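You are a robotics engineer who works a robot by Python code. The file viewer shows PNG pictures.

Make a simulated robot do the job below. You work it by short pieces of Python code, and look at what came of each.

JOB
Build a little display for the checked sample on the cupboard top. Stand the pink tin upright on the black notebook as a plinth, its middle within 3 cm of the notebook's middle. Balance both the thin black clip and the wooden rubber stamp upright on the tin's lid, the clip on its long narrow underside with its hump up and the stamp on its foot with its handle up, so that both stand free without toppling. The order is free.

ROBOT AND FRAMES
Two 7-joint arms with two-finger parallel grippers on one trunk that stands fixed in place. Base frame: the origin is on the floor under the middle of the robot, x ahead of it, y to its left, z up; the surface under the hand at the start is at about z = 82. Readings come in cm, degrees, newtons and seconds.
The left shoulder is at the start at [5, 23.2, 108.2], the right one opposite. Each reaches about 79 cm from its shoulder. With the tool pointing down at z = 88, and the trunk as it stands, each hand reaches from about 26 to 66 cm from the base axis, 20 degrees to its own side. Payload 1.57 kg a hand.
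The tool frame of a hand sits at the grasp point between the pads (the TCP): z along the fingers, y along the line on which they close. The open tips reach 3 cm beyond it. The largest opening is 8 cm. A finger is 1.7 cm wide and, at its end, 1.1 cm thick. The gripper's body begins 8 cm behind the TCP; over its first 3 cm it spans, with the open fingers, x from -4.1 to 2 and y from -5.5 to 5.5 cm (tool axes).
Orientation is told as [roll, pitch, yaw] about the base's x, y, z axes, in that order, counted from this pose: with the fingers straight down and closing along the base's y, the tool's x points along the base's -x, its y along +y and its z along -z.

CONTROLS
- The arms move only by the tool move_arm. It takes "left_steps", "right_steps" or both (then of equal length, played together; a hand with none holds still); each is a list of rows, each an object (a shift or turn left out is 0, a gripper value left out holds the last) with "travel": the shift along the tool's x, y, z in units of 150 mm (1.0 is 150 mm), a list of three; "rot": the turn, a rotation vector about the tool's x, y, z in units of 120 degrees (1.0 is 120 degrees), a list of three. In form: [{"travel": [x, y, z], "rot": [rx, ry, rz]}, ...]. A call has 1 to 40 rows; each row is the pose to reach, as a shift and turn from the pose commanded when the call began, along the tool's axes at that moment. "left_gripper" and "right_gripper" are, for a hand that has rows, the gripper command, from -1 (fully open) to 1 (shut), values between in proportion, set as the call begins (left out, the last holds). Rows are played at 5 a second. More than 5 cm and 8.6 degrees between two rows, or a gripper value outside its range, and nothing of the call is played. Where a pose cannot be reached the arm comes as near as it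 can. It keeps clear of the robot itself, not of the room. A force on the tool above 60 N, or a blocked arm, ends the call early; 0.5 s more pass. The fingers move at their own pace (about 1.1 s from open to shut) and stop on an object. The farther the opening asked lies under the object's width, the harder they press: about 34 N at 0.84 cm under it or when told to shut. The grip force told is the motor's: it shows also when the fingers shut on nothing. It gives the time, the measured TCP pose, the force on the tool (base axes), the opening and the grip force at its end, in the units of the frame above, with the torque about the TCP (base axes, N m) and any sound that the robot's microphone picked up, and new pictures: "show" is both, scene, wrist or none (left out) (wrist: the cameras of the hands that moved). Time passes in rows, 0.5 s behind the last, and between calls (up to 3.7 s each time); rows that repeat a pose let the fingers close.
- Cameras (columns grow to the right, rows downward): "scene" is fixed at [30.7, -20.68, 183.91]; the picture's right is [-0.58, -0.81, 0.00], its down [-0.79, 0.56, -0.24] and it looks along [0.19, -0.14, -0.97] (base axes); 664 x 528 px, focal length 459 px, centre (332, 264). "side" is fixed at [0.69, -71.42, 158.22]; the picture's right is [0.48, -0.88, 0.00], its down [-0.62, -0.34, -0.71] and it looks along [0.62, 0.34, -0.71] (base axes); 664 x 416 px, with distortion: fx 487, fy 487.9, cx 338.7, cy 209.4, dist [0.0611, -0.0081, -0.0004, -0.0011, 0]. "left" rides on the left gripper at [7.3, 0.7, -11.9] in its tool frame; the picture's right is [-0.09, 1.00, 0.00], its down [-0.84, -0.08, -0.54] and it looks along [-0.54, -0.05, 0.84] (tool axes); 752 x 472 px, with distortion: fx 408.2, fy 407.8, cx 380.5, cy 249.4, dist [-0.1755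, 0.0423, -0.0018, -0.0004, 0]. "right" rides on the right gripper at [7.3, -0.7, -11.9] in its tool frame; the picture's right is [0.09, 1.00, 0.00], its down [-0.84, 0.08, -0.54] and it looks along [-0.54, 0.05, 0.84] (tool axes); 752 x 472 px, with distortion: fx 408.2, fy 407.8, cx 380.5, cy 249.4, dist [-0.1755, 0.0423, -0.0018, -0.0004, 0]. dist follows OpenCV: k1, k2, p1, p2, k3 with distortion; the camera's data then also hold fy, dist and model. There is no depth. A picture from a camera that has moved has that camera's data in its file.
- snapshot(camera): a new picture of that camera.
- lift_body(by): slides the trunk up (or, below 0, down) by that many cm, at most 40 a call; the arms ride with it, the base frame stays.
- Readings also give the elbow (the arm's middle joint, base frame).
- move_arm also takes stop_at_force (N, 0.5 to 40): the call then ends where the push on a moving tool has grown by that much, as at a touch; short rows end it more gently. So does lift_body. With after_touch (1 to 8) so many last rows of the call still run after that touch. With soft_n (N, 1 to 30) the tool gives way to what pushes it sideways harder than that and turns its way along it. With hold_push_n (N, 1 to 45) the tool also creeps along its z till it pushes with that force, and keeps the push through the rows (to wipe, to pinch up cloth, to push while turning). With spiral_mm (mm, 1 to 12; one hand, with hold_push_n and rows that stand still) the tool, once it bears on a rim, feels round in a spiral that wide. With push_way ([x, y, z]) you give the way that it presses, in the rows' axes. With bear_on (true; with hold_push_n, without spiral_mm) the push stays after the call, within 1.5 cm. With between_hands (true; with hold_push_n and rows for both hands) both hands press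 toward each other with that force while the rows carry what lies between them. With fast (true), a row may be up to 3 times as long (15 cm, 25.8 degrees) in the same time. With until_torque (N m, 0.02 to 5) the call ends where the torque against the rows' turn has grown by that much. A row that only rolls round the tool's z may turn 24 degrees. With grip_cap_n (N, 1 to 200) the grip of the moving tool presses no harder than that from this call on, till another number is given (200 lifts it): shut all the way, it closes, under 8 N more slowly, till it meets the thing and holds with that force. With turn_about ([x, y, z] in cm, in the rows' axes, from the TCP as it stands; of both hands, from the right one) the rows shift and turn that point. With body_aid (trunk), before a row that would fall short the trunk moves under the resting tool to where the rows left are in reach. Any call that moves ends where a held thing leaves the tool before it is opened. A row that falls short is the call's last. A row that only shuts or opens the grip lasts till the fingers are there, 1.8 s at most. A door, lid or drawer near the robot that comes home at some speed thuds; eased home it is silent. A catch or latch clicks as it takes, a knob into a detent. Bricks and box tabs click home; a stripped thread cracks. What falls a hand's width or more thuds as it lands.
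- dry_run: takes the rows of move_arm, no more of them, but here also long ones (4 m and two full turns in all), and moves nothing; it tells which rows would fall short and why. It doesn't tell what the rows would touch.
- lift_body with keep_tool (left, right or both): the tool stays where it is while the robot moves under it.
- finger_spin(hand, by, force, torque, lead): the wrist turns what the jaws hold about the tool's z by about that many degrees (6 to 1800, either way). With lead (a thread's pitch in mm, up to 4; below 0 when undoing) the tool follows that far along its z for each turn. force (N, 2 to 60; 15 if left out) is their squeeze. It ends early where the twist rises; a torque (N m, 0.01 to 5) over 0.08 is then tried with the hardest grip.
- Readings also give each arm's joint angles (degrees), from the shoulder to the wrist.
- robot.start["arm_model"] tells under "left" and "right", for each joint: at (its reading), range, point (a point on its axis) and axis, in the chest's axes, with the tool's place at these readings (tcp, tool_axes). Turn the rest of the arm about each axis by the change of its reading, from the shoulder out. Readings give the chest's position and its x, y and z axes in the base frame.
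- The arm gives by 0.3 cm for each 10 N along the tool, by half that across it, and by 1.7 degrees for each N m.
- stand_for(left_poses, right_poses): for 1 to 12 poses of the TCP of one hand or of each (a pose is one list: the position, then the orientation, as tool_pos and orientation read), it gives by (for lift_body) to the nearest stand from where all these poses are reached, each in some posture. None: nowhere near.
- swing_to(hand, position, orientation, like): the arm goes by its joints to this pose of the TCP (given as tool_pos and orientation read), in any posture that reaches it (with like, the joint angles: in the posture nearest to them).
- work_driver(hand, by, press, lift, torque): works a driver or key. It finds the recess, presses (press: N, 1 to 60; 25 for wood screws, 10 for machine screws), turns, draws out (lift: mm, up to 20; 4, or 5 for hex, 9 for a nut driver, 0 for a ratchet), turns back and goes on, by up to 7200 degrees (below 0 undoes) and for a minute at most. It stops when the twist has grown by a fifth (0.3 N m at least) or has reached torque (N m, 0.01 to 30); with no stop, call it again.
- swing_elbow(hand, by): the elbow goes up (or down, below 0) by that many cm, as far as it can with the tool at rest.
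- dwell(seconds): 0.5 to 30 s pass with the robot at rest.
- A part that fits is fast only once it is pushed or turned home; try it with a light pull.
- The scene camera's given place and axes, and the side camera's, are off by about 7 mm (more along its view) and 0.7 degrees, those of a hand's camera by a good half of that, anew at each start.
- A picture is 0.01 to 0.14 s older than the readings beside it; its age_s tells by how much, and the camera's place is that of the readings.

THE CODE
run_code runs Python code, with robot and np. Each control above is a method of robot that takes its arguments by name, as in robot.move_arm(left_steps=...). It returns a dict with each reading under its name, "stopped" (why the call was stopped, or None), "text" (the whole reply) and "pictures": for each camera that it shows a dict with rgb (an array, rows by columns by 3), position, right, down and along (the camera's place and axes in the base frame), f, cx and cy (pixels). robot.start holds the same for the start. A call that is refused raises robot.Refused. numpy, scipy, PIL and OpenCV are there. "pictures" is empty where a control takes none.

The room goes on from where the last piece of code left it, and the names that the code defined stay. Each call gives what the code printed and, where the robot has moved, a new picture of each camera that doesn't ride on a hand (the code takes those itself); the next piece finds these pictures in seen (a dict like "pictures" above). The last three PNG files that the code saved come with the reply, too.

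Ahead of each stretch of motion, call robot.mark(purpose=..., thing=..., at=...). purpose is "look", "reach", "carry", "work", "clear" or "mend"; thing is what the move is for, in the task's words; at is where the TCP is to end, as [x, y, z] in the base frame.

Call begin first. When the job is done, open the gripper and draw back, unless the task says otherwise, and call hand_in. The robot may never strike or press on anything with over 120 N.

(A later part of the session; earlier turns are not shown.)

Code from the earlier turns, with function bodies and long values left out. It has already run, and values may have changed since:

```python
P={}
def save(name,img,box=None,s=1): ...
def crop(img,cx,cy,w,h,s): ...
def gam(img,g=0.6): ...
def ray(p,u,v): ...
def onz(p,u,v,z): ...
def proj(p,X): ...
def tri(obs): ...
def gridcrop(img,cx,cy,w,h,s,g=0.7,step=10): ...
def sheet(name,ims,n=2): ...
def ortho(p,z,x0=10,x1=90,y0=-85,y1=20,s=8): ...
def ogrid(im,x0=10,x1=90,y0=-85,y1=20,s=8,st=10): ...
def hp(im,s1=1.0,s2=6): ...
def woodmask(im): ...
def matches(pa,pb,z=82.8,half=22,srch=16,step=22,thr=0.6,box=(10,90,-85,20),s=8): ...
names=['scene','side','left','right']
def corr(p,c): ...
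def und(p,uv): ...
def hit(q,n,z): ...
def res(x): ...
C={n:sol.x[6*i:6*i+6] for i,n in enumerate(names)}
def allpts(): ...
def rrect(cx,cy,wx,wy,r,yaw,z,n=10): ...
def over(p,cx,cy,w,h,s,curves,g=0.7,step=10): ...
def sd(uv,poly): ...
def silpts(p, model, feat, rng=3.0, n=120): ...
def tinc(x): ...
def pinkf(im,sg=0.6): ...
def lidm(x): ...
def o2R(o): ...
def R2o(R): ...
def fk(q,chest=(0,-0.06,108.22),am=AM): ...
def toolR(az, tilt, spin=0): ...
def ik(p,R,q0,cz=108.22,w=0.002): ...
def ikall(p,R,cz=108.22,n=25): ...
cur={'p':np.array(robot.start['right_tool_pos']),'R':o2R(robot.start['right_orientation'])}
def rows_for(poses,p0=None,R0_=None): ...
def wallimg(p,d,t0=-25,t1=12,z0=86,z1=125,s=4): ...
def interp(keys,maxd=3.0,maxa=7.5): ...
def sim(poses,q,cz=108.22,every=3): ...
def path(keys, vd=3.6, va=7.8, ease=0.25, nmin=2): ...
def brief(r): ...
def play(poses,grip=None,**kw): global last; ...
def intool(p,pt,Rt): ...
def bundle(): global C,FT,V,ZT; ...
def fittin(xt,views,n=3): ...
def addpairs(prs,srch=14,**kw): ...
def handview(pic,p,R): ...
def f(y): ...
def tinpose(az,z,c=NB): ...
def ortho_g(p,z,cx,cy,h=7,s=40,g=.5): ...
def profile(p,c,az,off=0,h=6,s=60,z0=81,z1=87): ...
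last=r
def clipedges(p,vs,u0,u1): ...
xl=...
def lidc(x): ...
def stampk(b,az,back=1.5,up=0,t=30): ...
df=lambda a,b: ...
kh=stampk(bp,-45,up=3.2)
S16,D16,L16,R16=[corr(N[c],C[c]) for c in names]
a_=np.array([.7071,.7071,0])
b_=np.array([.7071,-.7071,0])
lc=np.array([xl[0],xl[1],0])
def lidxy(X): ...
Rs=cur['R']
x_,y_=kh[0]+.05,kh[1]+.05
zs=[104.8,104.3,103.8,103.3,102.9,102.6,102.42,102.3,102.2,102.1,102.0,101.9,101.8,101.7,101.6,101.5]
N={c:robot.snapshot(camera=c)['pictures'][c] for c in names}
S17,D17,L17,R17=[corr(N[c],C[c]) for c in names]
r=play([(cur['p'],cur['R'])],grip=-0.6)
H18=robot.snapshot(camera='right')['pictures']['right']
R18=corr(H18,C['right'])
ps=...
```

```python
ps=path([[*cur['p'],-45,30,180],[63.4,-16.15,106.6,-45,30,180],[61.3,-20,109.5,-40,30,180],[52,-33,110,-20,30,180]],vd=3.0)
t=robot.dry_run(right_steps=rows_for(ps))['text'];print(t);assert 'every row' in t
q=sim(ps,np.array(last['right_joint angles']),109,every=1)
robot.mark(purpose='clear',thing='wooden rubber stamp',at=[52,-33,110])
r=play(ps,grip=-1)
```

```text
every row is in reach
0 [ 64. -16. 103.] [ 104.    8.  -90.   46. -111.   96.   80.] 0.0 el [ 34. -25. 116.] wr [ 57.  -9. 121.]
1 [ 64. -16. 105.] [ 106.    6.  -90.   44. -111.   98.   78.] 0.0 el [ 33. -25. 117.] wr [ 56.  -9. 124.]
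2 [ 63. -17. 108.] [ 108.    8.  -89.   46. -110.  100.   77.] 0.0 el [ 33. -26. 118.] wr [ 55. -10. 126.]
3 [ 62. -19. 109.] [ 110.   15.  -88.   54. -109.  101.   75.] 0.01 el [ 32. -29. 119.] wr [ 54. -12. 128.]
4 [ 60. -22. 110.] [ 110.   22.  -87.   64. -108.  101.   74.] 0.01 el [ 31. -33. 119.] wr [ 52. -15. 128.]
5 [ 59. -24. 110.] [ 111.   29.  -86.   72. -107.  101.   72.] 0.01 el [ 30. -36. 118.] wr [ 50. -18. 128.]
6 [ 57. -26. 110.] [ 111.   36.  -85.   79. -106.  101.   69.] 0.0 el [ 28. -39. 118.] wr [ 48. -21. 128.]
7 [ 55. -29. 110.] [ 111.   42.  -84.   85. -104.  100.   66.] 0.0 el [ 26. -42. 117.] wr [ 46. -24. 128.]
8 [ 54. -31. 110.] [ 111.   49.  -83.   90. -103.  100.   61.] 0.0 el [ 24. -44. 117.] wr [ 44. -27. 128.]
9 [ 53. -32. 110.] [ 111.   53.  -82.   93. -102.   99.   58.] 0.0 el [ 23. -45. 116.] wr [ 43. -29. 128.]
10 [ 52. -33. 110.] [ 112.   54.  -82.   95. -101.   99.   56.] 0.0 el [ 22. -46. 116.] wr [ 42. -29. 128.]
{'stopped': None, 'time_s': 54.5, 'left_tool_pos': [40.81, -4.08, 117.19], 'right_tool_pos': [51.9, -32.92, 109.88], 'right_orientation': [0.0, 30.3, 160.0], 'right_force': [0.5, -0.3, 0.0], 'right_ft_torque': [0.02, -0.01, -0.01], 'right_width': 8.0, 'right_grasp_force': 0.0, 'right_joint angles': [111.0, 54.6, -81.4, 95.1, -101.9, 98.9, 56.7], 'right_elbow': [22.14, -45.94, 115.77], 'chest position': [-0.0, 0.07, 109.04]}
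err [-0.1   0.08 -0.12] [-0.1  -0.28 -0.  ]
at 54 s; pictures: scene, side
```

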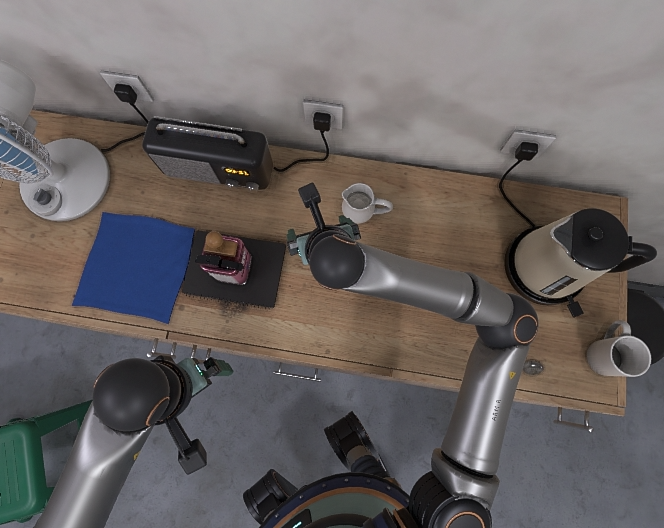

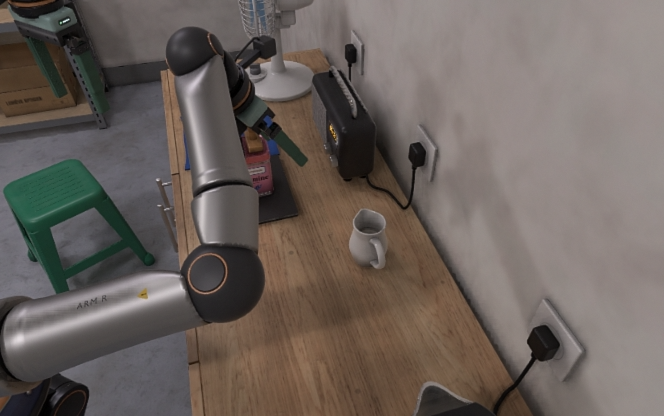

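```python
N={c:robot.snapshot(camera=c)['pictures'][c] for c in names}
S19,D19,L19,R19=[corr(N[c],C[c]) for c in names]
sheet('a.png',[over(S19,230,262,120,120,5,[]),over(D19,254,165,120,120,5,[]),over(L19,300,300,200,200,3,[],step=20)],3)
nbc=np.array([onz(R18,u,v,83.2) for u,v in[(247,139.5),(503,161)]]);print('notebook rear corners',lidxy(nbc[0]),lidxy(nbc[1]),'spine',lidxy(onz(R18,380,331,83.2)))
print('ball',lidxy(onz(R18,374.3,222.3,100.75)),'foot',lidxy(np.mean([onz(R18,u,v,96.15) for u,v in[(309,188),(438,197),(433,260),(305,250)]],0)))
save('b.png',np.vstack([df(N['scene']['rgb'],P['scene']['rgb']),df(N['side']['rgb'],P['side']['rgb'])]))
```

```text
notebook rear corners [10.38  7.13] [-10.57   7.25] spine [-1.59 -7.52]
ball [0.1  0.96] foot [0.09 0.97]
at 54 s; pictures: a.png, b.png
```

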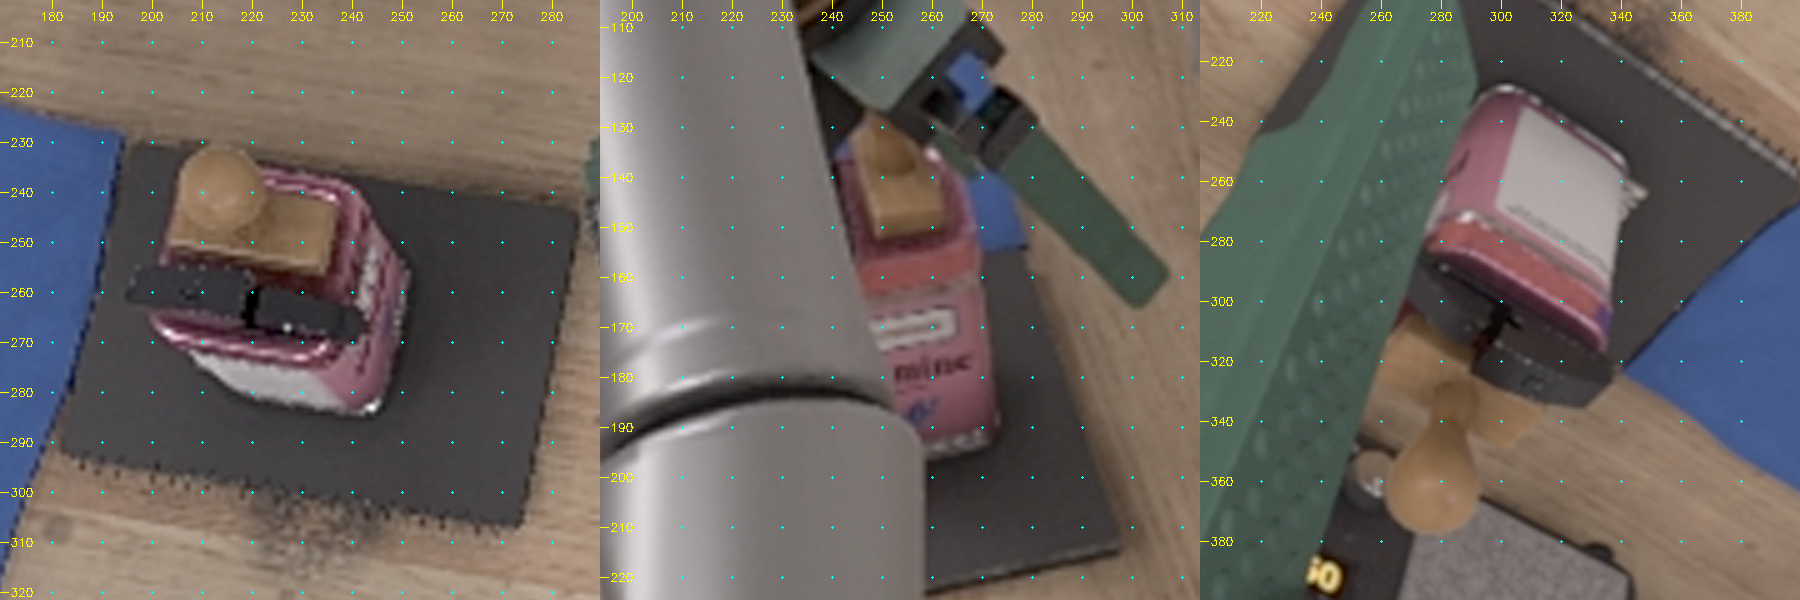

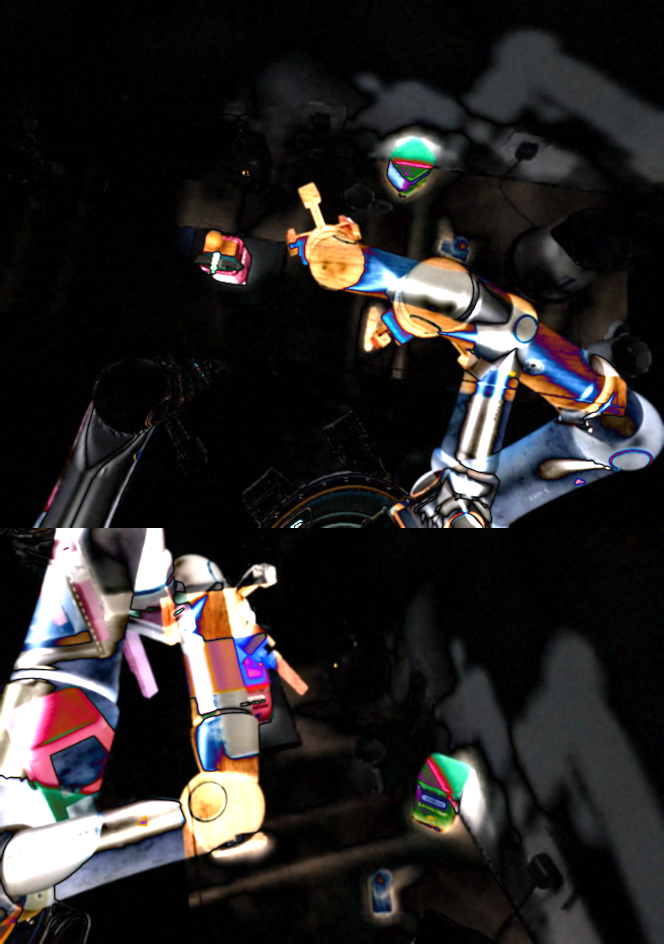

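Request:
hand_in()

```text
Handed in.
```

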